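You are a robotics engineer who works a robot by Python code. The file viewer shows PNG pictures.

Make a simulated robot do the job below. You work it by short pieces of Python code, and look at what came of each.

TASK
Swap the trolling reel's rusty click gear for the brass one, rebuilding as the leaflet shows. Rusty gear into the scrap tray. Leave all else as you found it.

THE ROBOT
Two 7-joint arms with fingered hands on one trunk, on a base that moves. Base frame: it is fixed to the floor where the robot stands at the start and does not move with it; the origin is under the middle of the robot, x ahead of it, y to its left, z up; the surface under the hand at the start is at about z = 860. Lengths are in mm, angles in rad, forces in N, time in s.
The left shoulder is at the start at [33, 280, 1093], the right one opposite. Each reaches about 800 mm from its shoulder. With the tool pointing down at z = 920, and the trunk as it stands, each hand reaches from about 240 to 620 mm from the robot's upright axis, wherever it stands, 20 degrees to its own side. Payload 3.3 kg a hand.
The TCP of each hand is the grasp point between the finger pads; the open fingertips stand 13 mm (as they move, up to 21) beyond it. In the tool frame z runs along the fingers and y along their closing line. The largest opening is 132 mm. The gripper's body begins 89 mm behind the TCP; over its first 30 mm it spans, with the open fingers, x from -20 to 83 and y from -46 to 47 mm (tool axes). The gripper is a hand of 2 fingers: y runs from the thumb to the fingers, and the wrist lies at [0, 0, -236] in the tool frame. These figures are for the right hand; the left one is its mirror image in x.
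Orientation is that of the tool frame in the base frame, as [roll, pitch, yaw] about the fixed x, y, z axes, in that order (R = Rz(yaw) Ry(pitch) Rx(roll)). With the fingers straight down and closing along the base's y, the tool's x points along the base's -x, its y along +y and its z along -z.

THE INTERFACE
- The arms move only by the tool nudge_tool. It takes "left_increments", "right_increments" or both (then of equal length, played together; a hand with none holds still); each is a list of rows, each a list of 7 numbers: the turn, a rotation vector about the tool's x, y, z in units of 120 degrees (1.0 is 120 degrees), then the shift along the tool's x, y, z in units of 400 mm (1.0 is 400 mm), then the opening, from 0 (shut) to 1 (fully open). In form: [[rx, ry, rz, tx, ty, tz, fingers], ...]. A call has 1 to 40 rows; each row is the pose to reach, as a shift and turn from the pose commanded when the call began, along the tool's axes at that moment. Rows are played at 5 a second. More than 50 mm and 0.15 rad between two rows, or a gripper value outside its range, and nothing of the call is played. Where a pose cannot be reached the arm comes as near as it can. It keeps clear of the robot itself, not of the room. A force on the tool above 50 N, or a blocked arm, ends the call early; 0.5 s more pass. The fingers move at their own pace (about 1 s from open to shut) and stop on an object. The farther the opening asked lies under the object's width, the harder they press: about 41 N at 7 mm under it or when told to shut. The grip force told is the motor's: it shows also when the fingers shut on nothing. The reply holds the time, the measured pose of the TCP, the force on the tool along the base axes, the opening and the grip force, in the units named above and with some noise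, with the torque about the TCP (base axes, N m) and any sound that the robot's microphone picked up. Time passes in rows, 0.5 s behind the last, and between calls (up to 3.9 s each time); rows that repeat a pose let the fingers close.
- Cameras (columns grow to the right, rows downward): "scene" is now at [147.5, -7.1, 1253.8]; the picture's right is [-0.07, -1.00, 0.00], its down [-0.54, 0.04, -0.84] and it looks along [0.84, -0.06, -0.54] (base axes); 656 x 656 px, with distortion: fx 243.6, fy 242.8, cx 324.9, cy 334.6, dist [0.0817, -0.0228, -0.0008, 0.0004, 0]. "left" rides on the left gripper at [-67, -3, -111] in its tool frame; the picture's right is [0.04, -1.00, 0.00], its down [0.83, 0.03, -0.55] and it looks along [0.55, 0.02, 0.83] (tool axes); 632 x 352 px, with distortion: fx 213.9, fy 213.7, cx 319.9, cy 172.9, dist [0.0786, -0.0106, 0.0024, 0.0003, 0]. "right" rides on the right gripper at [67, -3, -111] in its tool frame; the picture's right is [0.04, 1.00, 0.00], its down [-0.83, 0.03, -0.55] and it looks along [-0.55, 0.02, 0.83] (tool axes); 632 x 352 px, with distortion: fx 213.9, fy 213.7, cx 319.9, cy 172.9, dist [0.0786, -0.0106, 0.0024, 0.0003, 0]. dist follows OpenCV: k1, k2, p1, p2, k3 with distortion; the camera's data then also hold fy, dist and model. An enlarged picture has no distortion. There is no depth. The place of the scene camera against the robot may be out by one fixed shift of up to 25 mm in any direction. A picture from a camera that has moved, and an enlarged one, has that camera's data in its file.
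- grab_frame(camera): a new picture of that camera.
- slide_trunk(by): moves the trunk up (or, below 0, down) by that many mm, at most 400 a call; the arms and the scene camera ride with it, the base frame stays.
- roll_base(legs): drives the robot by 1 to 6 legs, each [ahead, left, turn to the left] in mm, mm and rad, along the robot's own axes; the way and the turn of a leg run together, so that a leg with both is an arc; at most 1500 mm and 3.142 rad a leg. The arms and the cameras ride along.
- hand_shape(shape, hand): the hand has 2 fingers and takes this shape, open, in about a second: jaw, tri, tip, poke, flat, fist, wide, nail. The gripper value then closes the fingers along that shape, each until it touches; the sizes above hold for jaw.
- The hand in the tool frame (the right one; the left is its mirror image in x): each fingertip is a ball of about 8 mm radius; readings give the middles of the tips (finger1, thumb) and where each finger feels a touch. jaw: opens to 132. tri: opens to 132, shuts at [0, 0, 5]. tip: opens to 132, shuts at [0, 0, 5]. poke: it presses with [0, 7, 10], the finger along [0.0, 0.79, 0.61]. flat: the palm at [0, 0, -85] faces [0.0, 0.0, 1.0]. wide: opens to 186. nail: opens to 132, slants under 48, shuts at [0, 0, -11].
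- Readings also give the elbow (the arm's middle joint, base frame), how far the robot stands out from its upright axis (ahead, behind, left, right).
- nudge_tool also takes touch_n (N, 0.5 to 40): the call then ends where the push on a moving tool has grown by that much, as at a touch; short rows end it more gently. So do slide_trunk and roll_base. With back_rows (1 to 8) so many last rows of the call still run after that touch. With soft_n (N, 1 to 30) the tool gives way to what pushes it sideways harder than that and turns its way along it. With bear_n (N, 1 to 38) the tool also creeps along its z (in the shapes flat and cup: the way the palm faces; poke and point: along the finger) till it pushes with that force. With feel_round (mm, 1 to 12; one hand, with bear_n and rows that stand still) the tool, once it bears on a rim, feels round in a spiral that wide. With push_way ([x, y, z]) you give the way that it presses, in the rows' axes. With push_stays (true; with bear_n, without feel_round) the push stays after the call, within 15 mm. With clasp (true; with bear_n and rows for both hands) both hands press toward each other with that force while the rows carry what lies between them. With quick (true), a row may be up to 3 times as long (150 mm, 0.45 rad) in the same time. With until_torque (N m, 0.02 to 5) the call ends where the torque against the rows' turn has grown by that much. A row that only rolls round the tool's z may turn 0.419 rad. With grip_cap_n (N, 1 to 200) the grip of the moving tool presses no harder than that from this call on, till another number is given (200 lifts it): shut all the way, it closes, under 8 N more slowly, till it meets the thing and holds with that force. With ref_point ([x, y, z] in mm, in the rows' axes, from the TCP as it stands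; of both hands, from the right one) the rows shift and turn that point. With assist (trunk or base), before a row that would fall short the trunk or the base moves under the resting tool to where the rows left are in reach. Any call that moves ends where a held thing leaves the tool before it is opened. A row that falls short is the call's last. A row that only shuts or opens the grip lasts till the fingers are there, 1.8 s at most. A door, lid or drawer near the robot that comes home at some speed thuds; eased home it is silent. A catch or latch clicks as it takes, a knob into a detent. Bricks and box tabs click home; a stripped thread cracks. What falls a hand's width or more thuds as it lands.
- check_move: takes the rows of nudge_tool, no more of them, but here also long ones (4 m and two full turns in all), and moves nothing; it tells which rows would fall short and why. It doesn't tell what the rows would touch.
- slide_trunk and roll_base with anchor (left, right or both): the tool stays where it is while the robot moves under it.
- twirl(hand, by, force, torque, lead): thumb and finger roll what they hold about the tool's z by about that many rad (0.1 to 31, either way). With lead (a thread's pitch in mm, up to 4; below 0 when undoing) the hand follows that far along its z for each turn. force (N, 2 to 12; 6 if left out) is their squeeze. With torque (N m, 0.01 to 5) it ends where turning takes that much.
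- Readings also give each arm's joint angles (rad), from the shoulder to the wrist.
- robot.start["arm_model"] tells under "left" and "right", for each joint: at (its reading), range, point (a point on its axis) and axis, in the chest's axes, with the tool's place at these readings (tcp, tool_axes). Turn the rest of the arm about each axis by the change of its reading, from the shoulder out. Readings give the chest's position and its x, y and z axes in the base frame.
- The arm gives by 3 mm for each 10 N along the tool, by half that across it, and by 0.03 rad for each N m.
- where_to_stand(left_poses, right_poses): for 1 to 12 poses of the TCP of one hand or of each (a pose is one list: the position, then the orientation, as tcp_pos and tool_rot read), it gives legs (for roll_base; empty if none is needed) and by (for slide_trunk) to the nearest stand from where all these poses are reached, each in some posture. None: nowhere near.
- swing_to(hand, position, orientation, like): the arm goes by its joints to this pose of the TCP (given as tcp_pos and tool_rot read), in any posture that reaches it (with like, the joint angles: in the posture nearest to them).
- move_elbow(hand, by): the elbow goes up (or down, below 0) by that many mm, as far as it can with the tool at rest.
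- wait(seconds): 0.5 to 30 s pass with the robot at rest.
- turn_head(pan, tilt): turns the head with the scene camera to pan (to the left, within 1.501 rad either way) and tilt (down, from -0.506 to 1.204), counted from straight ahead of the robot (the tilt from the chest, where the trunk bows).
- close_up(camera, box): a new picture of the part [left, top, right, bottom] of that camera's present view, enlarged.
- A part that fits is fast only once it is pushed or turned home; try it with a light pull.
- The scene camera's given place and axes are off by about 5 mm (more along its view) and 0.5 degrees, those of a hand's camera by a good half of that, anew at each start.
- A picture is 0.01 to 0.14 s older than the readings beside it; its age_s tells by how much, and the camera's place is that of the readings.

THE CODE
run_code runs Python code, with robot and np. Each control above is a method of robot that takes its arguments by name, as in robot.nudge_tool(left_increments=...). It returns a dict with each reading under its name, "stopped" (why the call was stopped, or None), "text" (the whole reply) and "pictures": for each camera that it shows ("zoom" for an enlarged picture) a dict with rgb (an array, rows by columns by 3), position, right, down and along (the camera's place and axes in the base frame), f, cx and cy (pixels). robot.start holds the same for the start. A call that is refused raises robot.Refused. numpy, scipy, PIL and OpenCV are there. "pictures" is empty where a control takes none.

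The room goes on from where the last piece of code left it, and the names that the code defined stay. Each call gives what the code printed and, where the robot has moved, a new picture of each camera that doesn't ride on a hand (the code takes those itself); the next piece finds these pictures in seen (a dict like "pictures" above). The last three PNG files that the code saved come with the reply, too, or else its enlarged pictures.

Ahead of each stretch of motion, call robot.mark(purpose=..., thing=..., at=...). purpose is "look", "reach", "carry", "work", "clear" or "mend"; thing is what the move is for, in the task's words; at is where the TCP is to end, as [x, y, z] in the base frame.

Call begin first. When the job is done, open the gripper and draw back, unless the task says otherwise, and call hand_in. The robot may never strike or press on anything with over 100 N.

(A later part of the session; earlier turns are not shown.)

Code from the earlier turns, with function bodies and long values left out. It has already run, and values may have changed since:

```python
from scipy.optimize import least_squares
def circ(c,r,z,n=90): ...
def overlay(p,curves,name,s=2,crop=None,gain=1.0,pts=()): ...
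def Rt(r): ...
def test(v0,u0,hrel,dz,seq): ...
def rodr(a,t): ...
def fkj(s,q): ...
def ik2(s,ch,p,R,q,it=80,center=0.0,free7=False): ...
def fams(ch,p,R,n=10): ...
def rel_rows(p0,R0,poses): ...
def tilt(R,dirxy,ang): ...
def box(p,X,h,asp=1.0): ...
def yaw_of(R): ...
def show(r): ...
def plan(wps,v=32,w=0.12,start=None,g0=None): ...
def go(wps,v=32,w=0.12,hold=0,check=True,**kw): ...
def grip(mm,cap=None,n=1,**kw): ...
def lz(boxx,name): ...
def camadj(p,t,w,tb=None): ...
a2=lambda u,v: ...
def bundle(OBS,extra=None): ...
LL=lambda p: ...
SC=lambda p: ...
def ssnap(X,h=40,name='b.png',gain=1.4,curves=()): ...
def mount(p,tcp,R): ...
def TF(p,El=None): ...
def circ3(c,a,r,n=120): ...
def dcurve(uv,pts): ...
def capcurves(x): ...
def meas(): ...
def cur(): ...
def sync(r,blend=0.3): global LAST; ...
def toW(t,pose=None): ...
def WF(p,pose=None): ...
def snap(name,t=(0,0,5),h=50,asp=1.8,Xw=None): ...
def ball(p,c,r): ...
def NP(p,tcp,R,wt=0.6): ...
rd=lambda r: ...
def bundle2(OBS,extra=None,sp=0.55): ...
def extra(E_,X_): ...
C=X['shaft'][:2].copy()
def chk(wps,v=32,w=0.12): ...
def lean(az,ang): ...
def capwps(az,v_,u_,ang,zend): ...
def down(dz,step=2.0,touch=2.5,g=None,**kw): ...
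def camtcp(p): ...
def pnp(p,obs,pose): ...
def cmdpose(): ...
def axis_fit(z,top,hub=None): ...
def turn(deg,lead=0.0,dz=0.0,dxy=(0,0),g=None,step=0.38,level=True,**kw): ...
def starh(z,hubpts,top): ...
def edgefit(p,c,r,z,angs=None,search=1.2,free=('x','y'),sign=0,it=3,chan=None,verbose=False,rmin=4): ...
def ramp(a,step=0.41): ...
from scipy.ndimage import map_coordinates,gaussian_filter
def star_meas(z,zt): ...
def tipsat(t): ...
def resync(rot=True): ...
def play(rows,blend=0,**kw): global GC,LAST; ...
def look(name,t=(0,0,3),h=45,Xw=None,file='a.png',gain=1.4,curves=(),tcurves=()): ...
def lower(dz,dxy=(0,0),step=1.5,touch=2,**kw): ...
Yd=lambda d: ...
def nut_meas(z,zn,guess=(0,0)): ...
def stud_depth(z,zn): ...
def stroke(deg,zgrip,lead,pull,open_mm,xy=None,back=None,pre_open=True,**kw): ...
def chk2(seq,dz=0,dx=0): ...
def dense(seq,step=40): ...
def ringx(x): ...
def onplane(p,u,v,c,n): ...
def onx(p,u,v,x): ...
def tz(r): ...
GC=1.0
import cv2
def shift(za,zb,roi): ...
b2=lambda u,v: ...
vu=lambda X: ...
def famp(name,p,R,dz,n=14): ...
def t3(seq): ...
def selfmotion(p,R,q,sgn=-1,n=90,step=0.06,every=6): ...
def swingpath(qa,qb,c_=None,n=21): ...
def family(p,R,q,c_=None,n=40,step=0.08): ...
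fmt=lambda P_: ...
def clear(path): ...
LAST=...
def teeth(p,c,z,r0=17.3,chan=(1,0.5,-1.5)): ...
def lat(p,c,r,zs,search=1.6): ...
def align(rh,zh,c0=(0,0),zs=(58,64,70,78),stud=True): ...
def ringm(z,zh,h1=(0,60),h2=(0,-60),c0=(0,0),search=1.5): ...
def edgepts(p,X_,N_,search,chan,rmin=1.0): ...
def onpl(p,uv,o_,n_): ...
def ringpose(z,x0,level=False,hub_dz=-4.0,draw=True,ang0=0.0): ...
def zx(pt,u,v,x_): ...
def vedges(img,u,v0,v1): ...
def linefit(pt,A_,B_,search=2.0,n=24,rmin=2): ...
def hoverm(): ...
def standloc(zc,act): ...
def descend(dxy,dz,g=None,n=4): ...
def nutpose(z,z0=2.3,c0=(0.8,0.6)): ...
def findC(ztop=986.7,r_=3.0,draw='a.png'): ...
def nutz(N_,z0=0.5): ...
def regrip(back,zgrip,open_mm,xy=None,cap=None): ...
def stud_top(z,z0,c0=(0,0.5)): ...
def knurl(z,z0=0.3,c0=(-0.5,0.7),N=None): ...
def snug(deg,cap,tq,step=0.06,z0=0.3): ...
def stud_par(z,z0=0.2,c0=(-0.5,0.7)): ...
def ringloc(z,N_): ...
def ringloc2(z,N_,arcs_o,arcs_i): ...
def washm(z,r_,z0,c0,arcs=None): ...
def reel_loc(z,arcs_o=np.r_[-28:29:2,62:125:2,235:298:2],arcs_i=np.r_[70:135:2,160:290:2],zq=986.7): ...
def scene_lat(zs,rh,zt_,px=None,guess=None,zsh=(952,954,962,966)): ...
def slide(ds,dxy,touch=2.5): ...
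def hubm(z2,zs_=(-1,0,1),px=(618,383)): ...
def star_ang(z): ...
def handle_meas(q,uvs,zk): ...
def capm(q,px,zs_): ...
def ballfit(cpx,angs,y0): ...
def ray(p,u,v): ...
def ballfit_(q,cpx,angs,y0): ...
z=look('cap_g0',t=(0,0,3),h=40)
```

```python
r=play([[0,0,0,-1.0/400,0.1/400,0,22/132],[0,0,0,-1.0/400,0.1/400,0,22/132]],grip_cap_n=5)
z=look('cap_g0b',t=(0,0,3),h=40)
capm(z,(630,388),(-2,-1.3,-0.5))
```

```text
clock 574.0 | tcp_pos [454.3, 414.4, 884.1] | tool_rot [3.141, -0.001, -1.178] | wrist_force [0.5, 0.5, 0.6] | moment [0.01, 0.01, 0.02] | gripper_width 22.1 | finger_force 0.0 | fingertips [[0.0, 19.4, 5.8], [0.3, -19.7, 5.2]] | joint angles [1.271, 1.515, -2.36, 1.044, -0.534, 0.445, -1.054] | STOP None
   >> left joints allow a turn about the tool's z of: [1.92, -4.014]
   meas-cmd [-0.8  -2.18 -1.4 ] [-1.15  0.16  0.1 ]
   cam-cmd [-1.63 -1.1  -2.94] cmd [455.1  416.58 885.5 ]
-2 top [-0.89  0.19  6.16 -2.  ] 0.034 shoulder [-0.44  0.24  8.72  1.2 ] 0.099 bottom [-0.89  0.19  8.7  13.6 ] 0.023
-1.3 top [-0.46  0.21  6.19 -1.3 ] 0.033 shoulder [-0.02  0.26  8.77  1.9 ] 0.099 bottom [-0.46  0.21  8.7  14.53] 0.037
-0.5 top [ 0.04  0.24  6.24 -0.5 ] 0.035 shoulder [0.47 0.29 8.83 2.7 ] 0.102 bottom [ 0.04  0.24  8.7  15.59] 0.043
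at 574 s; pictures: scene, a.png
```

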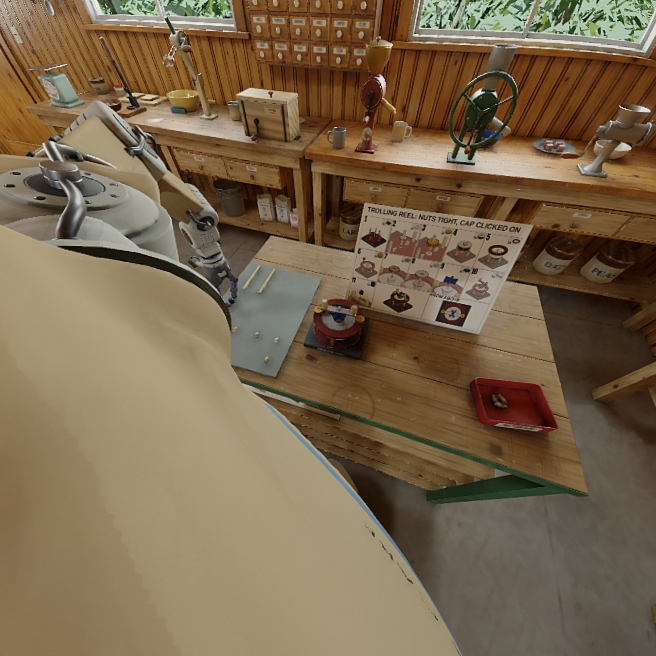

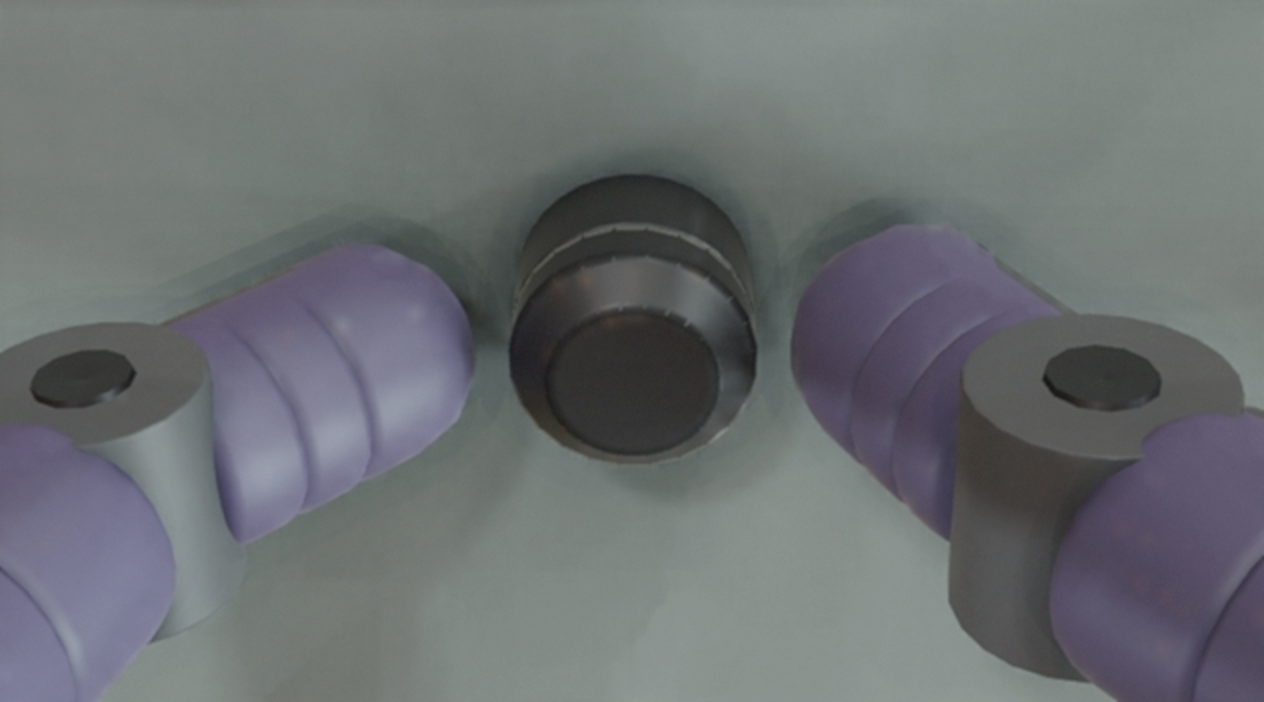

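```python
d=[-1.25/400,0,-0.1/400]
r=play([[0,0,0,*d,GC],[0,0,0,*d,GC],[0,0,0,*d,0],[0,0,0,*d,0],[0,0,0,*d,0]],grip_cap_n=5)
z=look('cap_g1',t=(0,0,3),h=40)
capm(z,(632,392),(-2,-1.3,-0.5))
p,R=cur()
tgt=np.r_[C,1006.0]-R@np.r_[0.55,0.25,0]
wps=[(p+[0,0,25],R,None,10),(np.r_[p[:2]*0.72+C*0.28,1015],R,None,35),(np.r_[p[:2]*0.25+C*0.75,1028],R,None,20),(np.r_[tgt[:2],1026],R,None,8),(tgt,R,None,0)]
chk(wps)
```

```text
clock 575.9 | tcp_pos [453.3, 417.9, 883.3] | tool_rot [3.141, -0.001, -1.178] | wrist_force [0.7, -0.3, -0.2] | moment [0.0, 0.0, -0.02] | gripper_width 14.6 | finger_force 5.3 | fingertips [[-0.1, 14.6, 4.5], [-0.8, -14.2, 4.2]] | joint angles [1.264, 1.511, -2.363, 1.035, -0.522, 0.454, -1.051] | STOP None
   >> left_mean force: [-0.17, 0.1, 0.05] / left_touch: [[-0.8, 9.1, 4.9], [0.2, -8.8, 4.1]] / left joints allow a turn about the tool's z of: [1.92, -4.014]
   meas-cmd [-1.32  0.17 -2.3 ] [-1.15  0.16  0.1 ]
   cam-cmd [-0.48  0.3  -2.71] cmd [454.62 417.73 885.6 ]
-2 top [ 1.08  0.33  5.96 -2.  ] 0.084 shoulder [1.75 0.63 8.74 1.2 ] 0.11 bottom [ 1.08  0.33  8.7  13.2 ] 0.081
-1.3 top [ 1.53  0.36  6.   -1.3 ] 0.084 shoulder [2.19 0.65 8.79 1.9 ] 0.102 bottom [ 1.53  0.36  8.7  14.1 ] 0.077
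-0.5 top [ 2.05  0.38  6.04 -0.5 ] 0.082 shoulder [2.69 0.68 8.85 2.7 ] 0.107 bottom [ 2.05  0.38  8.7  15.15] 0.074
16 every row is in reach
at 576 s; pictures: scene, a.png
```

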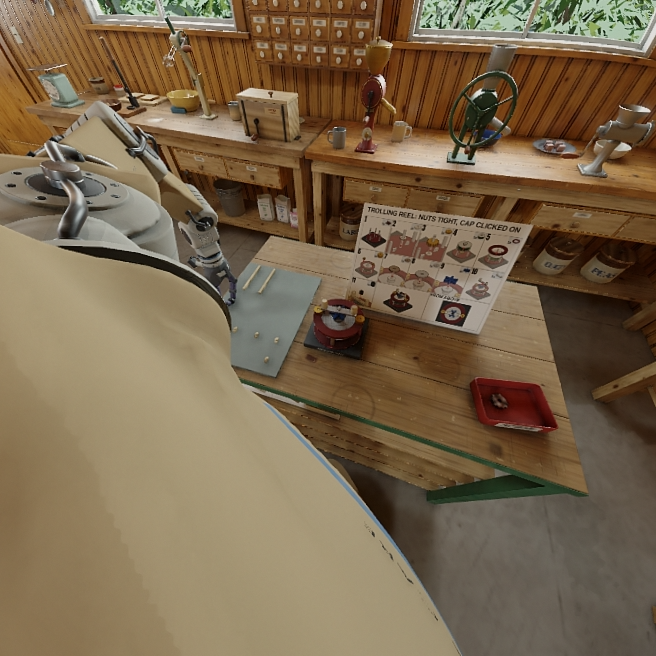

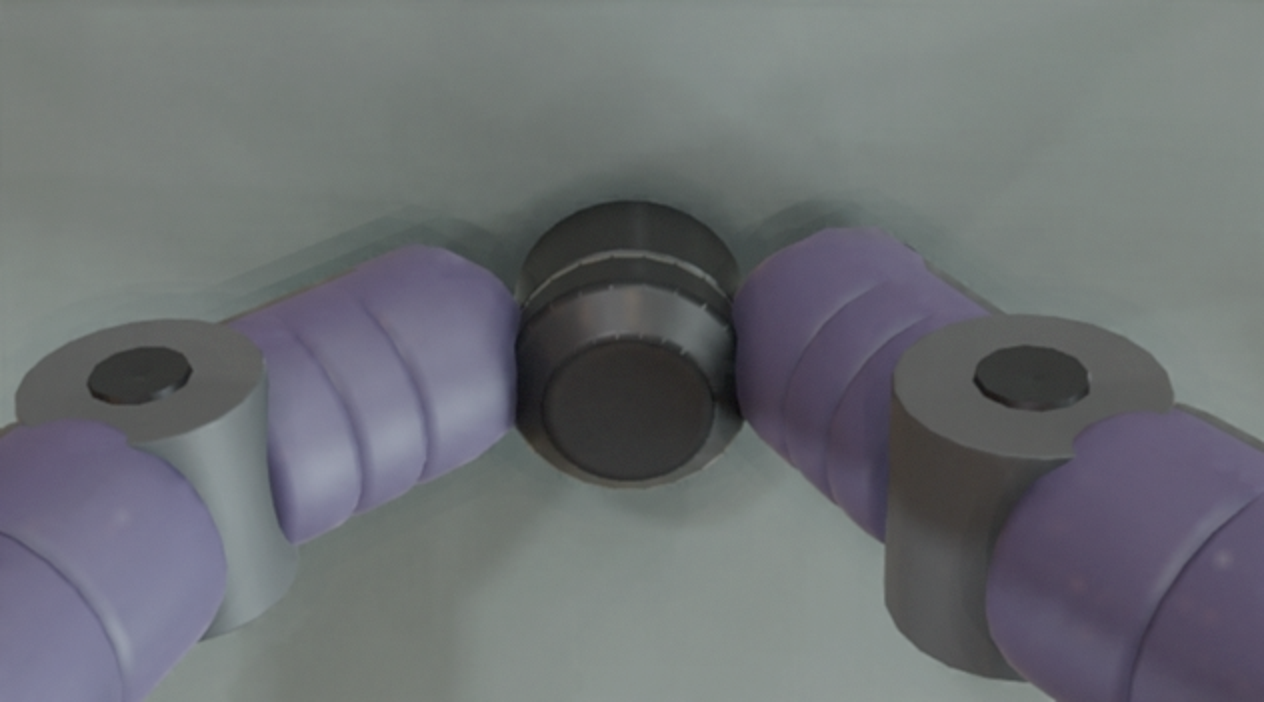

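```python
robot.mark(purpose='carry',thing='black cap',at=[575.8,66.1,993])
tgt=np.r_[C,1005.0]-R@np.r_[1.7,0.5,0]
wps=[(p+[0,0,25],R,None,10),(np.r_[p[:2]*0.72+C*0.28,1015],R,None,35),(np.r_[p[:2]*0.25+C*0.75,1028],R,None,20),(np.r_[tgt[:2],1026],R,None,8),(tgt,R,None,0)]
r=go(wps,v=36,grip_cap_n=4)
z=look('cap_c',t=(0,0,22),h=80)
z2=snap('cap_c2',t=(0,0,3),h=40);overlay(TF(z2),[],'b.png',gain=1.5)
zs=ssnap(np.r_[C,990],h=25,name='c.png')
capm(z2,(630,412),(-2.5,-1.8,-1))
st=reel_loc(z,arcs_o=np.r_[62:125:2,235:298:2,20:32:2,-32:-20:2],arcs_i=np.r_[75:155:2,205:290:2])
```

```text
clock 579.3 | tcp_pos [578.2, 70.0, 1004.0] | tool_rot [3.141, 0.0, -1.178] | wrist_force [-0.2, 0.2, -0.2] | moment [0.04, -0.02, 0.0] | gripper_width 13.6 | finger_force 4.1 | fingertips [[-0.1, 14.6, 4.5], [-0.6, -14.5, 5.3]] | joint angles [1.546, 1.093, -1.731, 1.728, -1.388, -0.044, -0.216] | STOP None
   >> left_touch: [[-0.2, 9.1, 4.4], [0.1, -9.4, 3.8]] / left joints allow a turn about the tool's z of: [2.793, -3.142]
   meas-cmd [ 2.55  2.11 -1.  ] [-0.23  0.55  0.1 ]
   cam-cmd [ 3.17  0.77 -1.53] cmd [ 575.65   67.89 1005.  ]
-2.5 top [ 0.9   0.22  6.11 -2.5 ] 0.054 shoulder [1.45 0.11 8.7  0.7 ] 0.078 bottom [ 0.9   0.22  8.7  12.96] 0.034
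-1.8 top [ 1.35  0.25  6.15 -1.8 ] 0.053 shoulder [1.89 0.13 8.75 1.4 ] 0.084 bottom [ 1.35  0.25  8.7  13.89] 0.053
-1 top [ 1.86  0.28  6.19 -1.  ] 0.053 shoulder [2.39 0.16 8.82 2.2 ] 0.086 bottom [ 1.86  0.28  8.7  14.95] 0.061
ring [ 1.89  3.46 59.41] readings [ 1.93  3.66 59.23] med 0.053 -> axis at z=987 [ 1.89  3.48 17.21]
at 579 s; pictures: scene, b.png, c.png, a.png
```

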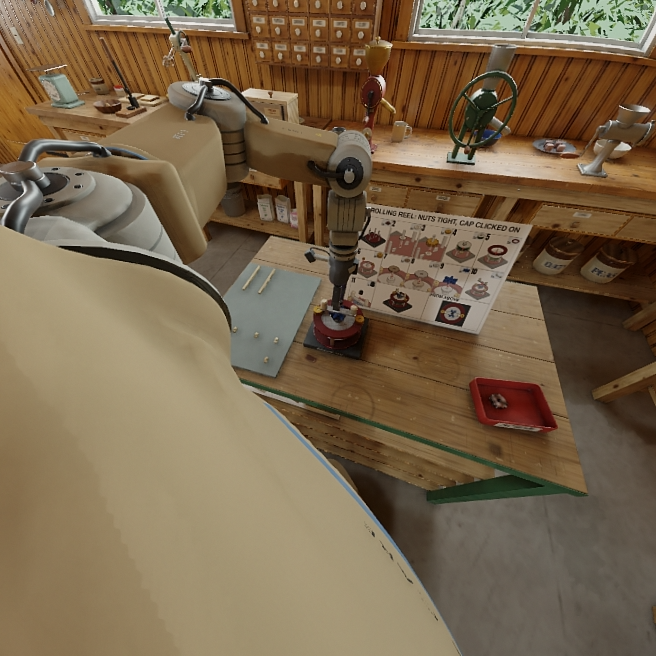

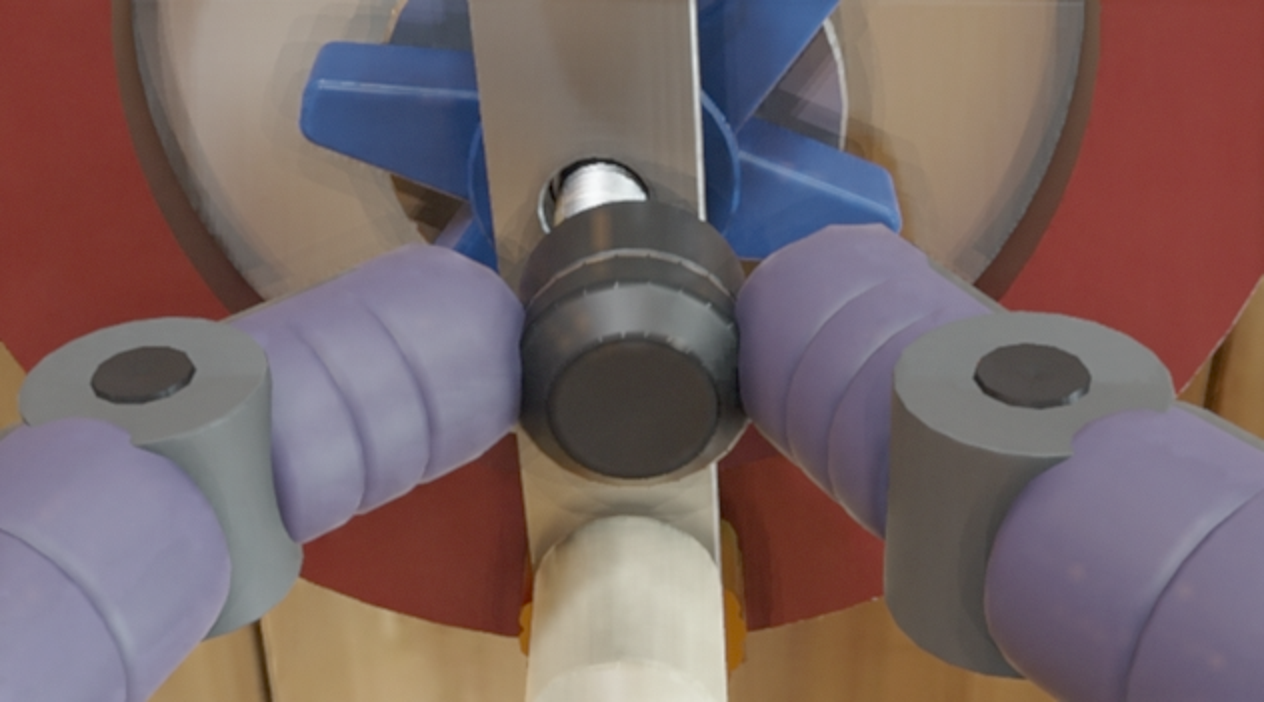

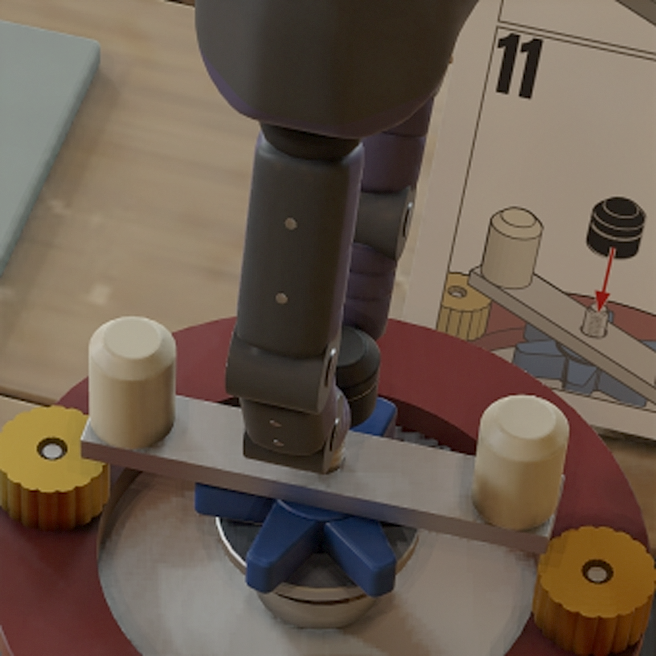

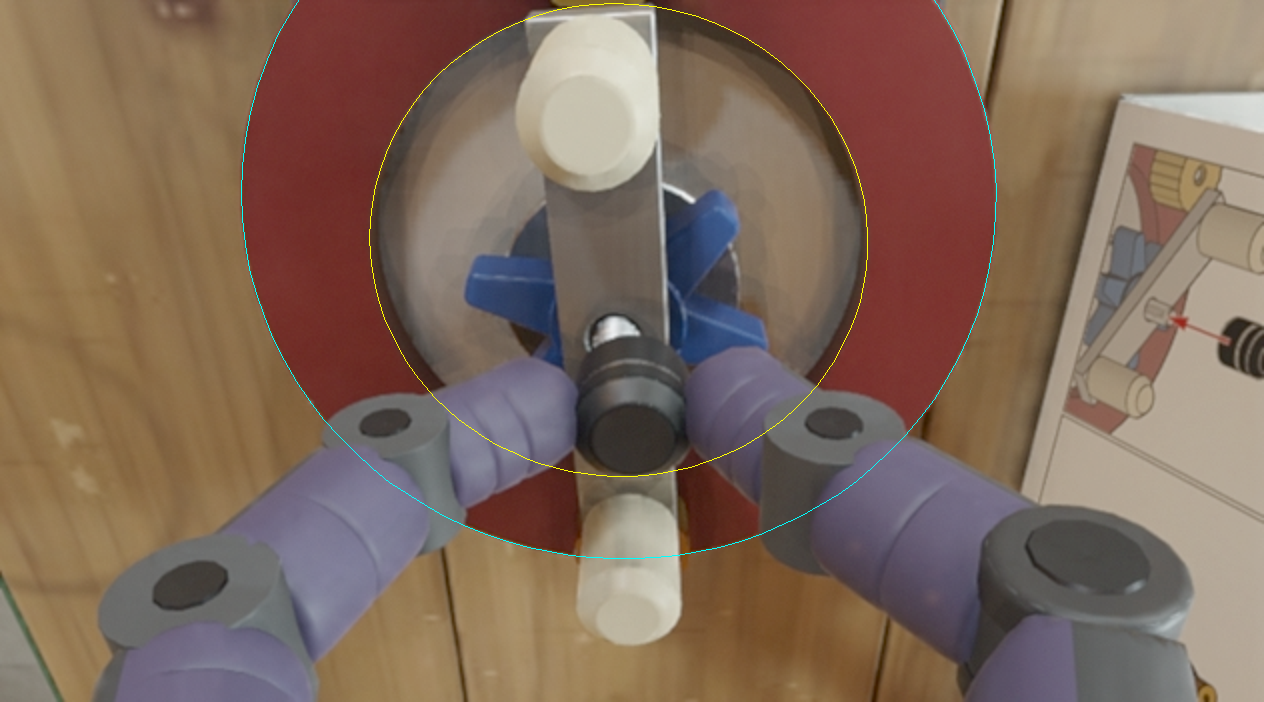

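```python
r=descend((0.3,3.3),0.8,n=3)
z=look('cap_c',t=(0,0,22),h=80)
z2=snap('cap_c2',t=(0,0,3),h=40)
zs=ssnap(np.r_[C,990],h=25,name='c.png')
capm(z2,(632,408),(-2.5,-1.8,-1))
st=reel_loc(z,arcs_o=np.r_[62:125:2,235:298:2,20:32:2,-32:-20:2],arcs_i=np.r_[75:155:2,205:290:2])
overlay(TF(z2),[circ(st[:2],4,st[2]+12.7),circ(st[:2],4,st[2]+1)],'b.png',gain=1.5)
```

```text
clock 580.0 | tcp_pos [575.0, 66.8, 1002.5] | tool_rot [-3.14, -0.001, -1.178] | wrist_force [0.1, -0.4, 0.1] | moment [0.04, 0.04, -0.01] | gripper_width 13.6 | finger_force 3.6 | fingertips [[-0.1, 14.6, 4.5], [-0.6, -14.5, 5.3]] | joint angles [1.543, 1.1, -1.73, 1.756, -1.388, -0.052, -0.197] | STOP None
   >> left_touch: [[0.5, 8.8, 5.1], [-0.1, -9.4, 4.9]] / left joints allow a turn about the tool's z of: [2.793, -3.142]
   meas-cmd [ 2.29  0.45 -1.7 ] [-0.31 -1.85  0.1 ]
   cam-cmd [ 1.06  0.49 -2.04] cmd [ 572.71   66.35 1004.2 ]
-2.5 top [ 0.89  0.22  6.12 -2.5 ] 0.053 shoulder [1.32 0.12 8.58 0.7 ] 0.095 bottom [ 0.89  0.22  8.7  12.92] 0.04
-1.8 top [ 1.34  0.25  6.16 -1.8 ] 0.052 shoulder [1.75 0.14 8.63 1.4 ] 0.094 bottom [ 1.34  0.25  8.7  13.84] 0.058
-1 top [ 1.85  0.28  6.2  -1.  ] 0.052 shoulder [2.25 0.16 8.69 2.2 ] 0.097 bottom [ 1.85  0.28  8.7  14.89] 0.062
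ring [ 1.88 -1.02 58.94] readings [ 1.13 -0.98 57.84] med 0.05 -> axis at z=987 [ 1.92 -1.09 16.74]
at 580 s; pictures: scene, c.png, a.png, b.png
```

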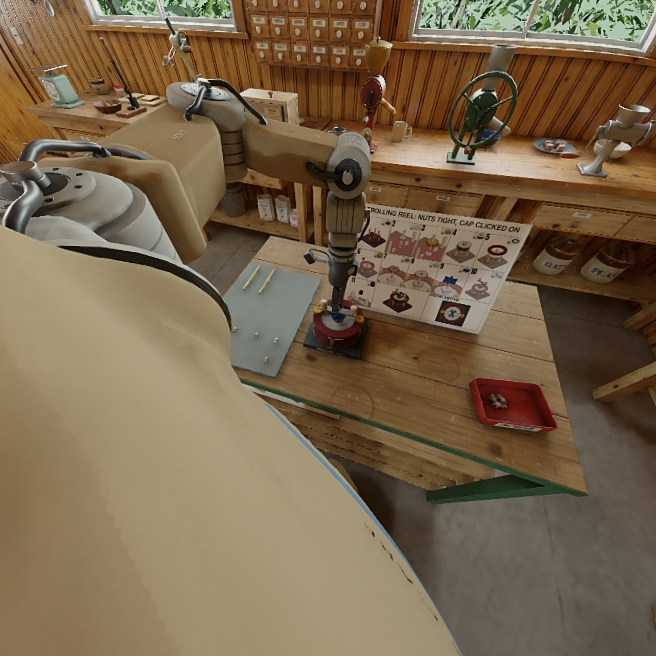

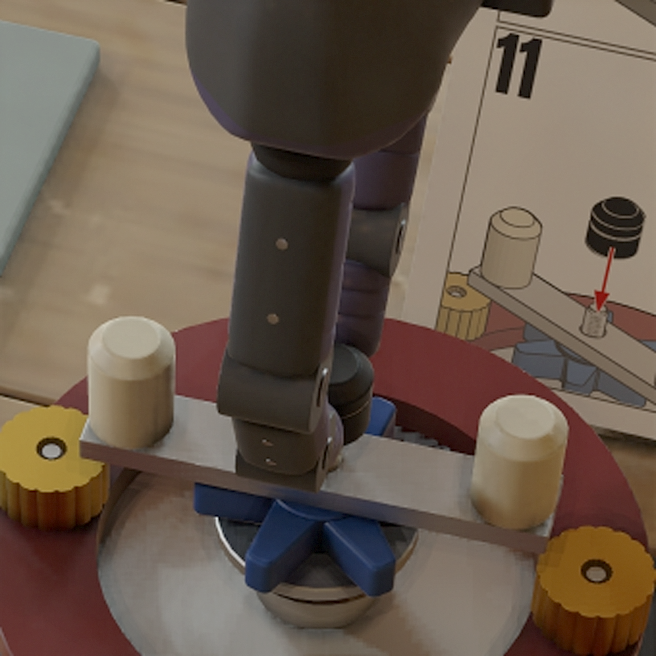

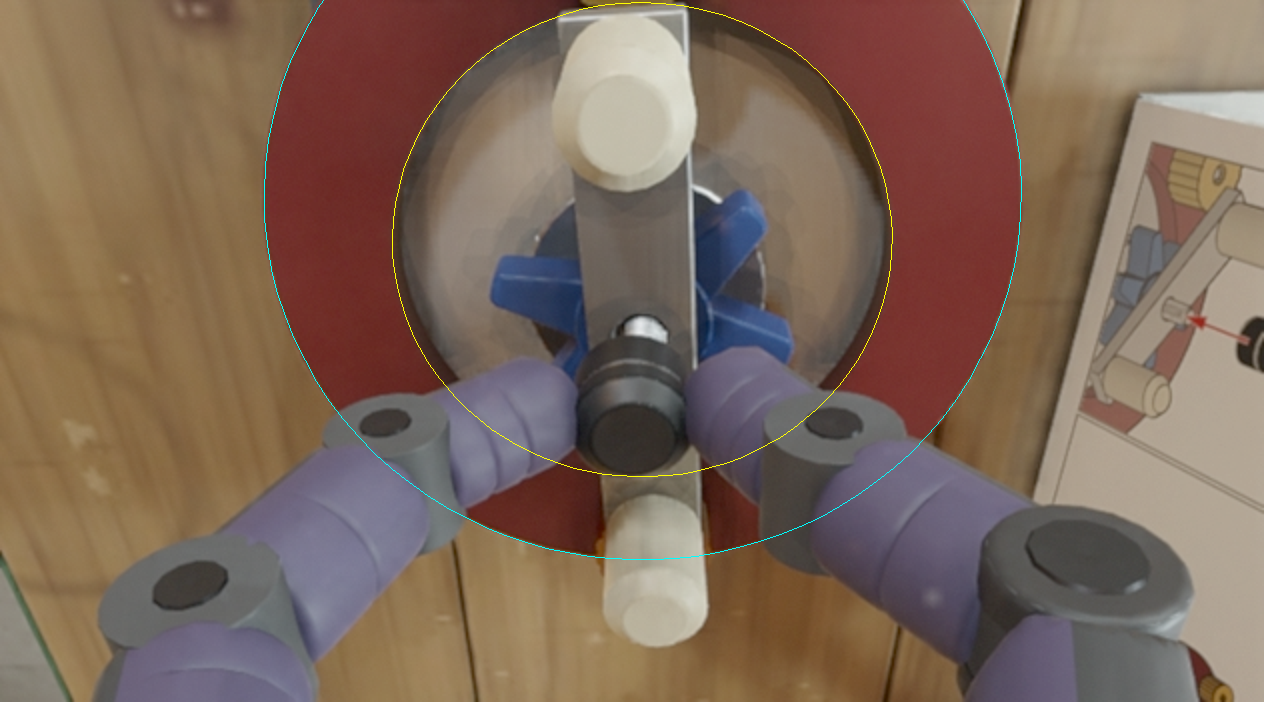

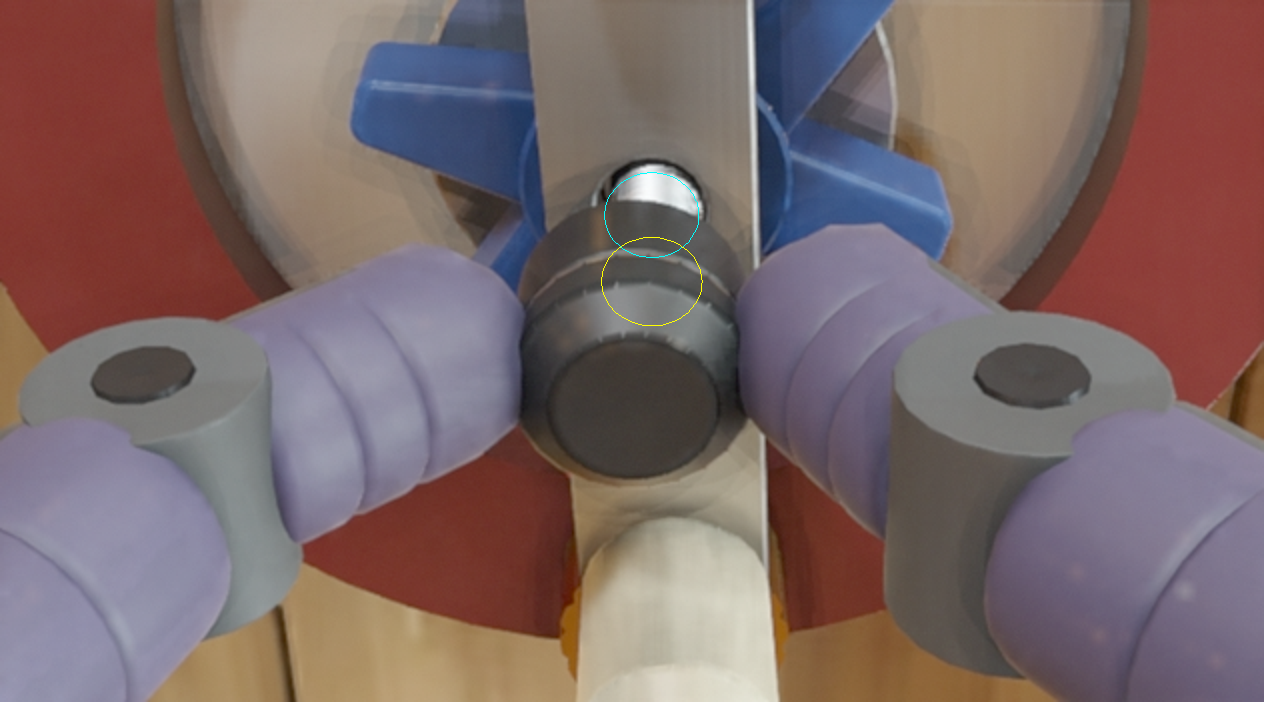

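```python
r=descend((0.3,-1.3),1.2,n=3)
z=look('cap_c',t=(0,0,22),h=80)
z2=snap('cap_c2',t=(0,0,3),h=40)
capm(z2,(632,408),(-1.8,))
st=reel_loc(z,arcs_o=np.r_[62:125:2,235:298:2,20:32:2,-32:-20:2],arcs_i=np.r_[75:155:2,205:290:2])
overlay(TF(z2),[circ(st[:2],4,st[2]+12.7),circ(st[:2],4,st[2]+1)],'a.png',gain=1.5)
```

```text
clock 580.7 | tcp_pos [575.1, 66.7, 1002.5] | tool_rot [3.141, -0.001, -1.178] | wrist_force [0.5, 0.1, 0.3] | moment [0.0, 0.0, -0.03] | gripper_width 13.6 | finger_force 4.3 | fingertips [[-0.1, 14.6, 4.5], [-0.6, -14.5, 5.3]] | joint angles [1.543, 1.1, -1.73, 1.754, -1.388, -0.051, -0.197] | STOP None
   >> left_touch: [[-0.7, 8.5, 4.3], [-0.7, -10.0, 5.1]] / left joints allow a turn about the tool's z of: [2.793, -3.142]
   meas-cmd [ 1.07  0.13 -0.5 ] [-1.15  0.16  0.1 ]
   cam-cmd [-0.09  0.25 -0.73] cmd [ 574.03   66.57 1003.  ]
-1.8 top [ 1.35  0.26  6.15 -1.8 ] 0.051 shoulder [1.76 0.17 8.63 1.4 ] 0.088 bottom [ 1.35  0.26  8.7  13.87] 0.058
ring [ 1.73 -0.99 59.03] readings [ 1.03 -1.01 57.88] med 0.05 -> axis at z=987 [ 1.77 -0.96 16.83]
at 581 s; pictures: scene, a.png
```

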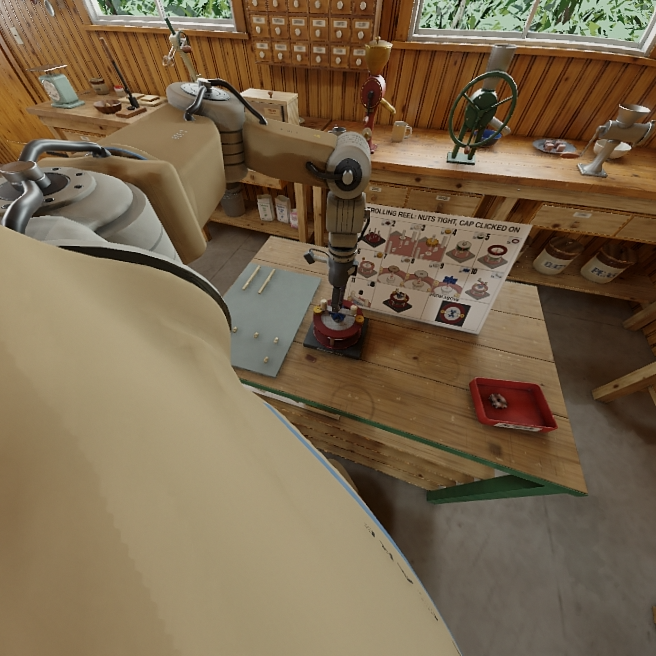

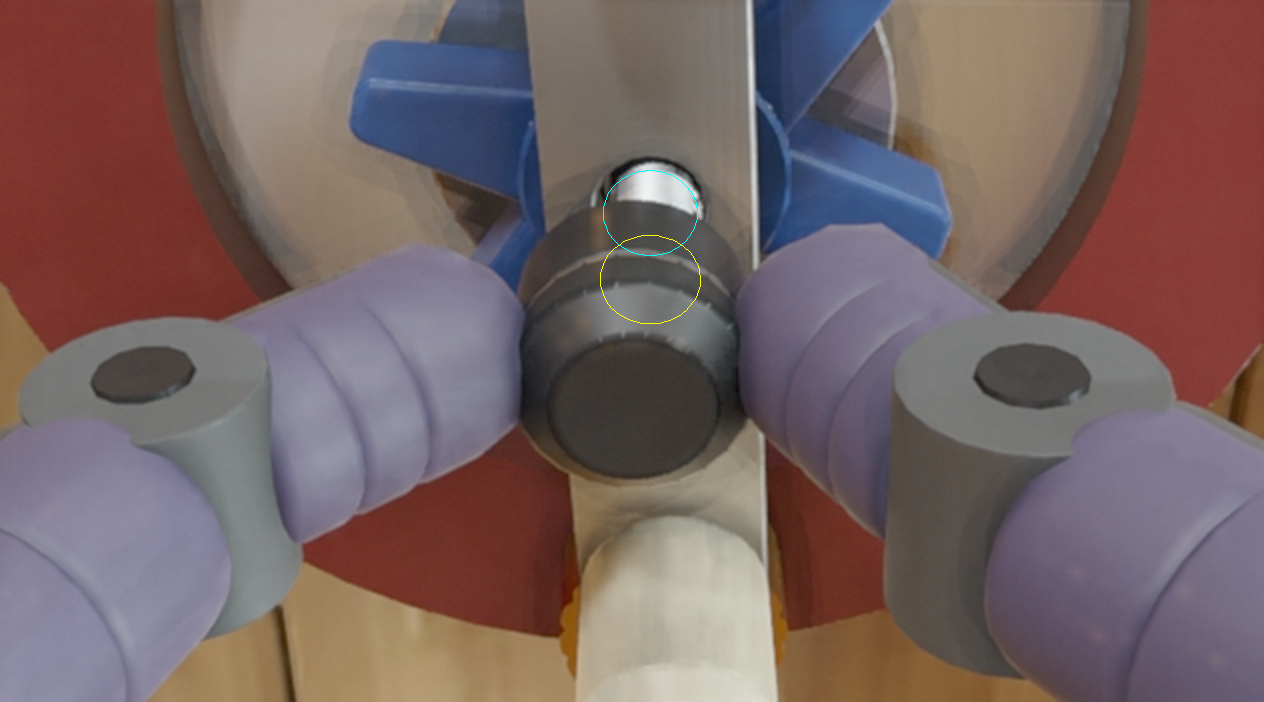

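```python
r=play([[0,0,0,0,-0.2/400,1.4/400,GC]]*2)
z=look('cap_c',t=(0,0,22),h=80)
z2=snap('cap_c2',t=(0,0,3),h=40)
capm(z2,(632,408),(-1.8,))
st=reel_loc(z,arcs_o=np.r_[62:125:2,235:298:2,20:32:2,-32:-20:2],arcs_i=np.r_[75:155:2,205:290:2])
overlay(TF(z2),[circ(st[:2],4,st[2]+12.7),circ(st[:2],4,st[2]+1)],'a.png',gain=1.5)
```

```text
clock 581.3 | tcp_pos [573.5, 65.5, 1002.6] | tool_rot [3.141, -0.001, -1.178] | wrist_force [0.0, -0.7, -0.2] | moment [0.05, -0.02, -0.04] | gripper_width 13.6 | finger_force 4.3 | fingertips [[-0.1, 14.6, 4.5], [-0.6, -14.5, 5.3]] | joint angles [1.539, 1.096, -1.73, 1.752, -1.384, -0.052, -0.197] | STOP None
   >> left_touch: [[0.0, 9.4, 5.2], [0.1, -9.0, 4.5]] / left joints allow a turn about the tool's z of: [2.793, -3.142]
   meas-cmd [-0.71 -1.15  1.  ] [-1.15  0.16  0.1 ]
   cam-cmd [-1.08 -1.63  0.24] cmd [ 574.21   66.65 1001.6 ]
-1.8 top [ 1.34  0.26  6.16 -1.8 ] 0.053 shoulder [1.76 0.15 8.63 1.4 ] 0.086 bottom [ 1.34  0.26  8.7  13.83] 0.06
ring [ 0.9  -1.34 57.89] readings [ 0.1  -2.7  57.72] med 0.055 -> axis at z=987 [ 0.95 -1.31 15.69]
at 581 s; pictures: scene, a.png
```

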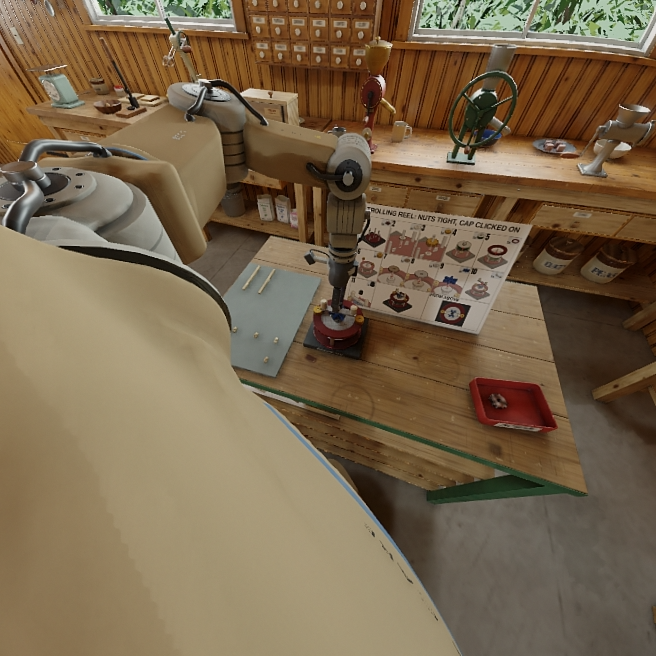

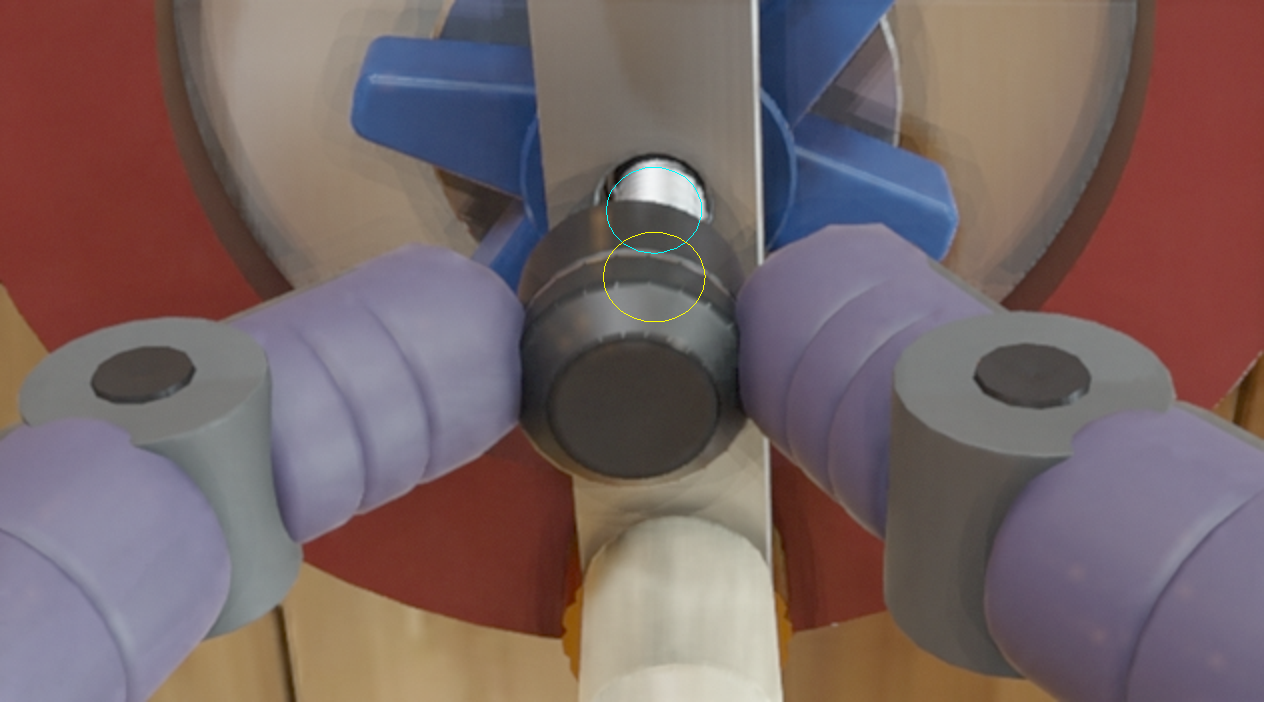

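```python
r=play([[0,0,0,-0.3/400,-1.6/400,0.3/400,GC]]*2)
z=look('cap_c',t=(0,0,22),h=80)
z2=snap('cap_c2',t=(0,0,3),h=40)
capm(z2,(632,408),(-1.8,))
st=reel_loc(z,arcs_o=np.r_[62:125:2,235:298:2,20:32:2,-32:-20:2],arcs_i=np.r_[75:155:2,205:290:2])
overlay(TF(z2),[circ(st[:2],4,st[2]+12.7),circ(st[:2],4,st[2]+1)],'a.png',gain=1.5)
```

```text
clock 581.8 | tcp_pos [575.6, 68.1, 1001.8] | tool_rot [3.141, -0.001, -1.177] | wrist_force [0.3, -0.5, -0.4] | moment [-0.01, -0.02, 0.01] | gripper_width 13.6 | finger_force 4.4 | fingertips [[-0.1, 14.6, 4.5], [-0.6, -14.5, 5.3]] | joint angles [1.536, 1.096, -1.731, 1.742, -1.381, -0.052, -0.208] | STOP None
   >> left_touch: [[-0.2, 9.1, 5.9], [0.1, -9.0, 5.5]] / left joints allow a turn about the tool's z of: [2.793, -3.142]
   meas-cmd [0.02 0.56 0.5 ] [-1.15  0.16  1.1 ]
   cam-cmd [ 0.16  0.4  -1.49] cmd [ 575.58   67.54 1001.3 ]
-1.8 top [ 1.31  0.24  6.17 -1.8 ] 0.05 shoulder [1.76 0.12 8.64 1.4 ] 0.091 bottom [ 1.31  0.24  8.7  13.78] 0.051
ring [ 1.74  0.68 56.52] readings [ 1.75  0.53 56.31] med 0.054 -> axis at z=987 [ 1.79  0.71 14.32]
at 582 s; pictures: scene, a.png
```

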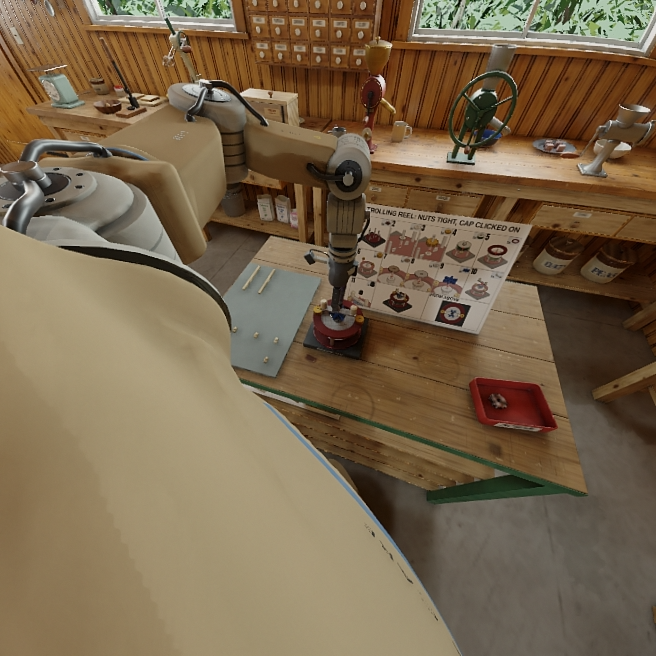

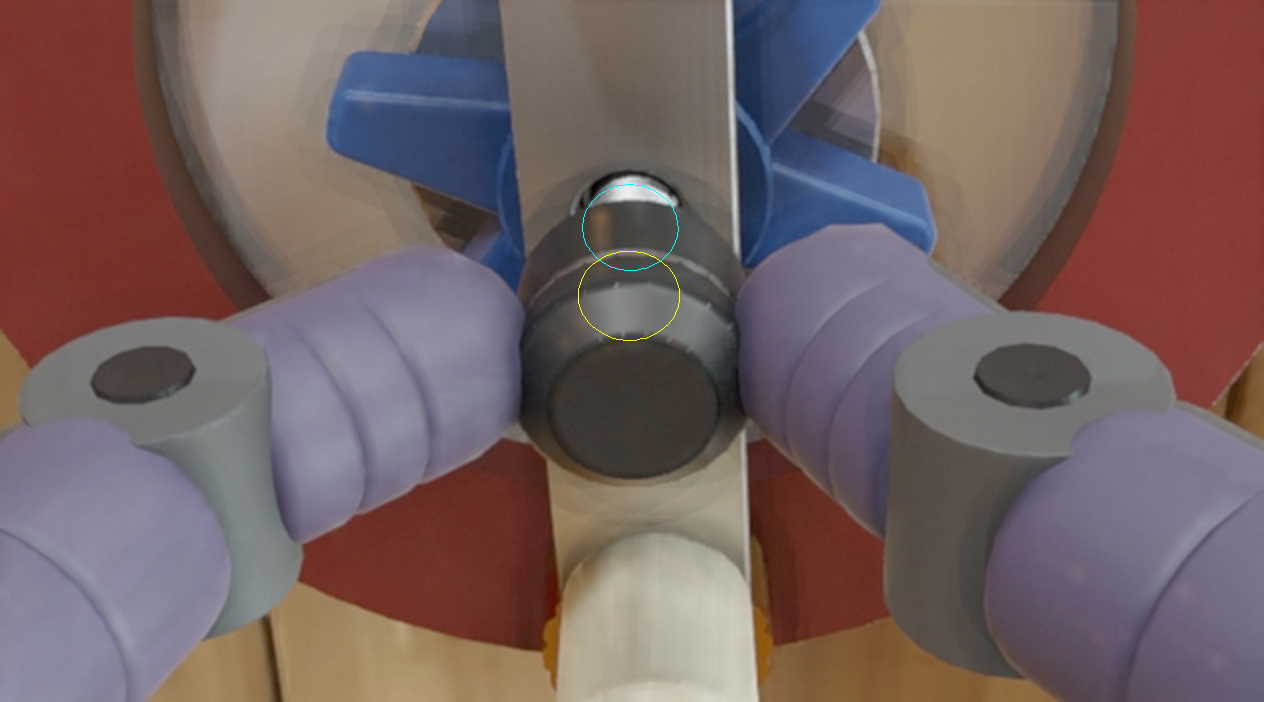

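```python
r=slide([1,2,3,4.2,5.4,6.6,7.8,9,10,11],(0.0,0.2),touch=2.5)
print(r['text'][-700:])
z=look('cap_d',t=(0,0,3),h=40)
capm(z,(632,408),(-3,-1.8))
zs=ssnap(np.r_[C,985],h=25,name='b.png')
```

```text
clock 584.3 | tcp_pos [576.0, 67.3, 990.7] | tool_rot [3.141, -0.001, -1.178] | wrist_force [-0.8, -0.4, 1.2] | moment [-0.04, 0.03, -0.02] | gripper_width 13.6 | finger_force 3.8 | fingertips [[0.4, 14.7, 5.3], [0.1, -13.5, 4.0]] | joint angles [1.51, 1.089, -1.737, 1.724, -1.351, -0.066, -0.22] | STOP None
   >> left_touch: [[0.0, 7.5, 5.3], [-0.1, -9.2, 4.4]] / left joints allow a turn about the tool's z of: [2.793, -3.142]
   meas-cmd [ 0.61 -0.16  0.4 ] [-1.15  0.16  0.1 ]
72.2]
right_tool_rot: [-3.14, -0.002, 2.814]
right_wrist_force: [0.7, -0.5, 1.0]
right_moment: [0.0, 0.0, 0.03]
right_gripper_width: 132.2
right_finger_force: 0.0
right_shape: jaw
right_fingertips: [[0.7, 74.2, 4.8], [0.3, -74.0, 5.0]]
right_joint angles: [2.368, 0.164, -1.941, 1.508, -1.429, 0.791, 1.25]
right_elbow: [223.5, -586.5, 1558.8]
left joints allow a turn about the tool's z of: [2.793, -3.142]
trunk travel left (down, up): [-640.0, 121.0]
robot x, y, heading: [102.1, -226.8, -0.332]
stands out: [431.0, 310.0, 594.0, 366.0]
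chest position: [109.6, -225.6, 1358.3]
chest axes: [[0.9466, -0.3222, -0.0056], [0.3222, 0.9467, -0.0015], [0.0058, -0.0004, 1.0]]
head pan, tilt: [1.0, 0.949]
   cam-cmd [0.12 0.27 0.61] cmd [575.39  67.46 990.3 ]
-3 top [ 1.16 -0.14  6.17 -3.  ] 0.044 shoulder [1.55 0.   8.57 0.2 ] 0.127 bottom [ 1.16 -0.14  8.7  12.72] 0.04
-1.8 top [ 1.93 -0.1   6.24 -1.8 ] 0.041 shoulder [2.33 0.02 8.68 1.4 ] 0.117 bottom [ 1.93 -0.1   8.7  14.28] 0.056
at 584 s; pictures: scene, a.png, b.png
```

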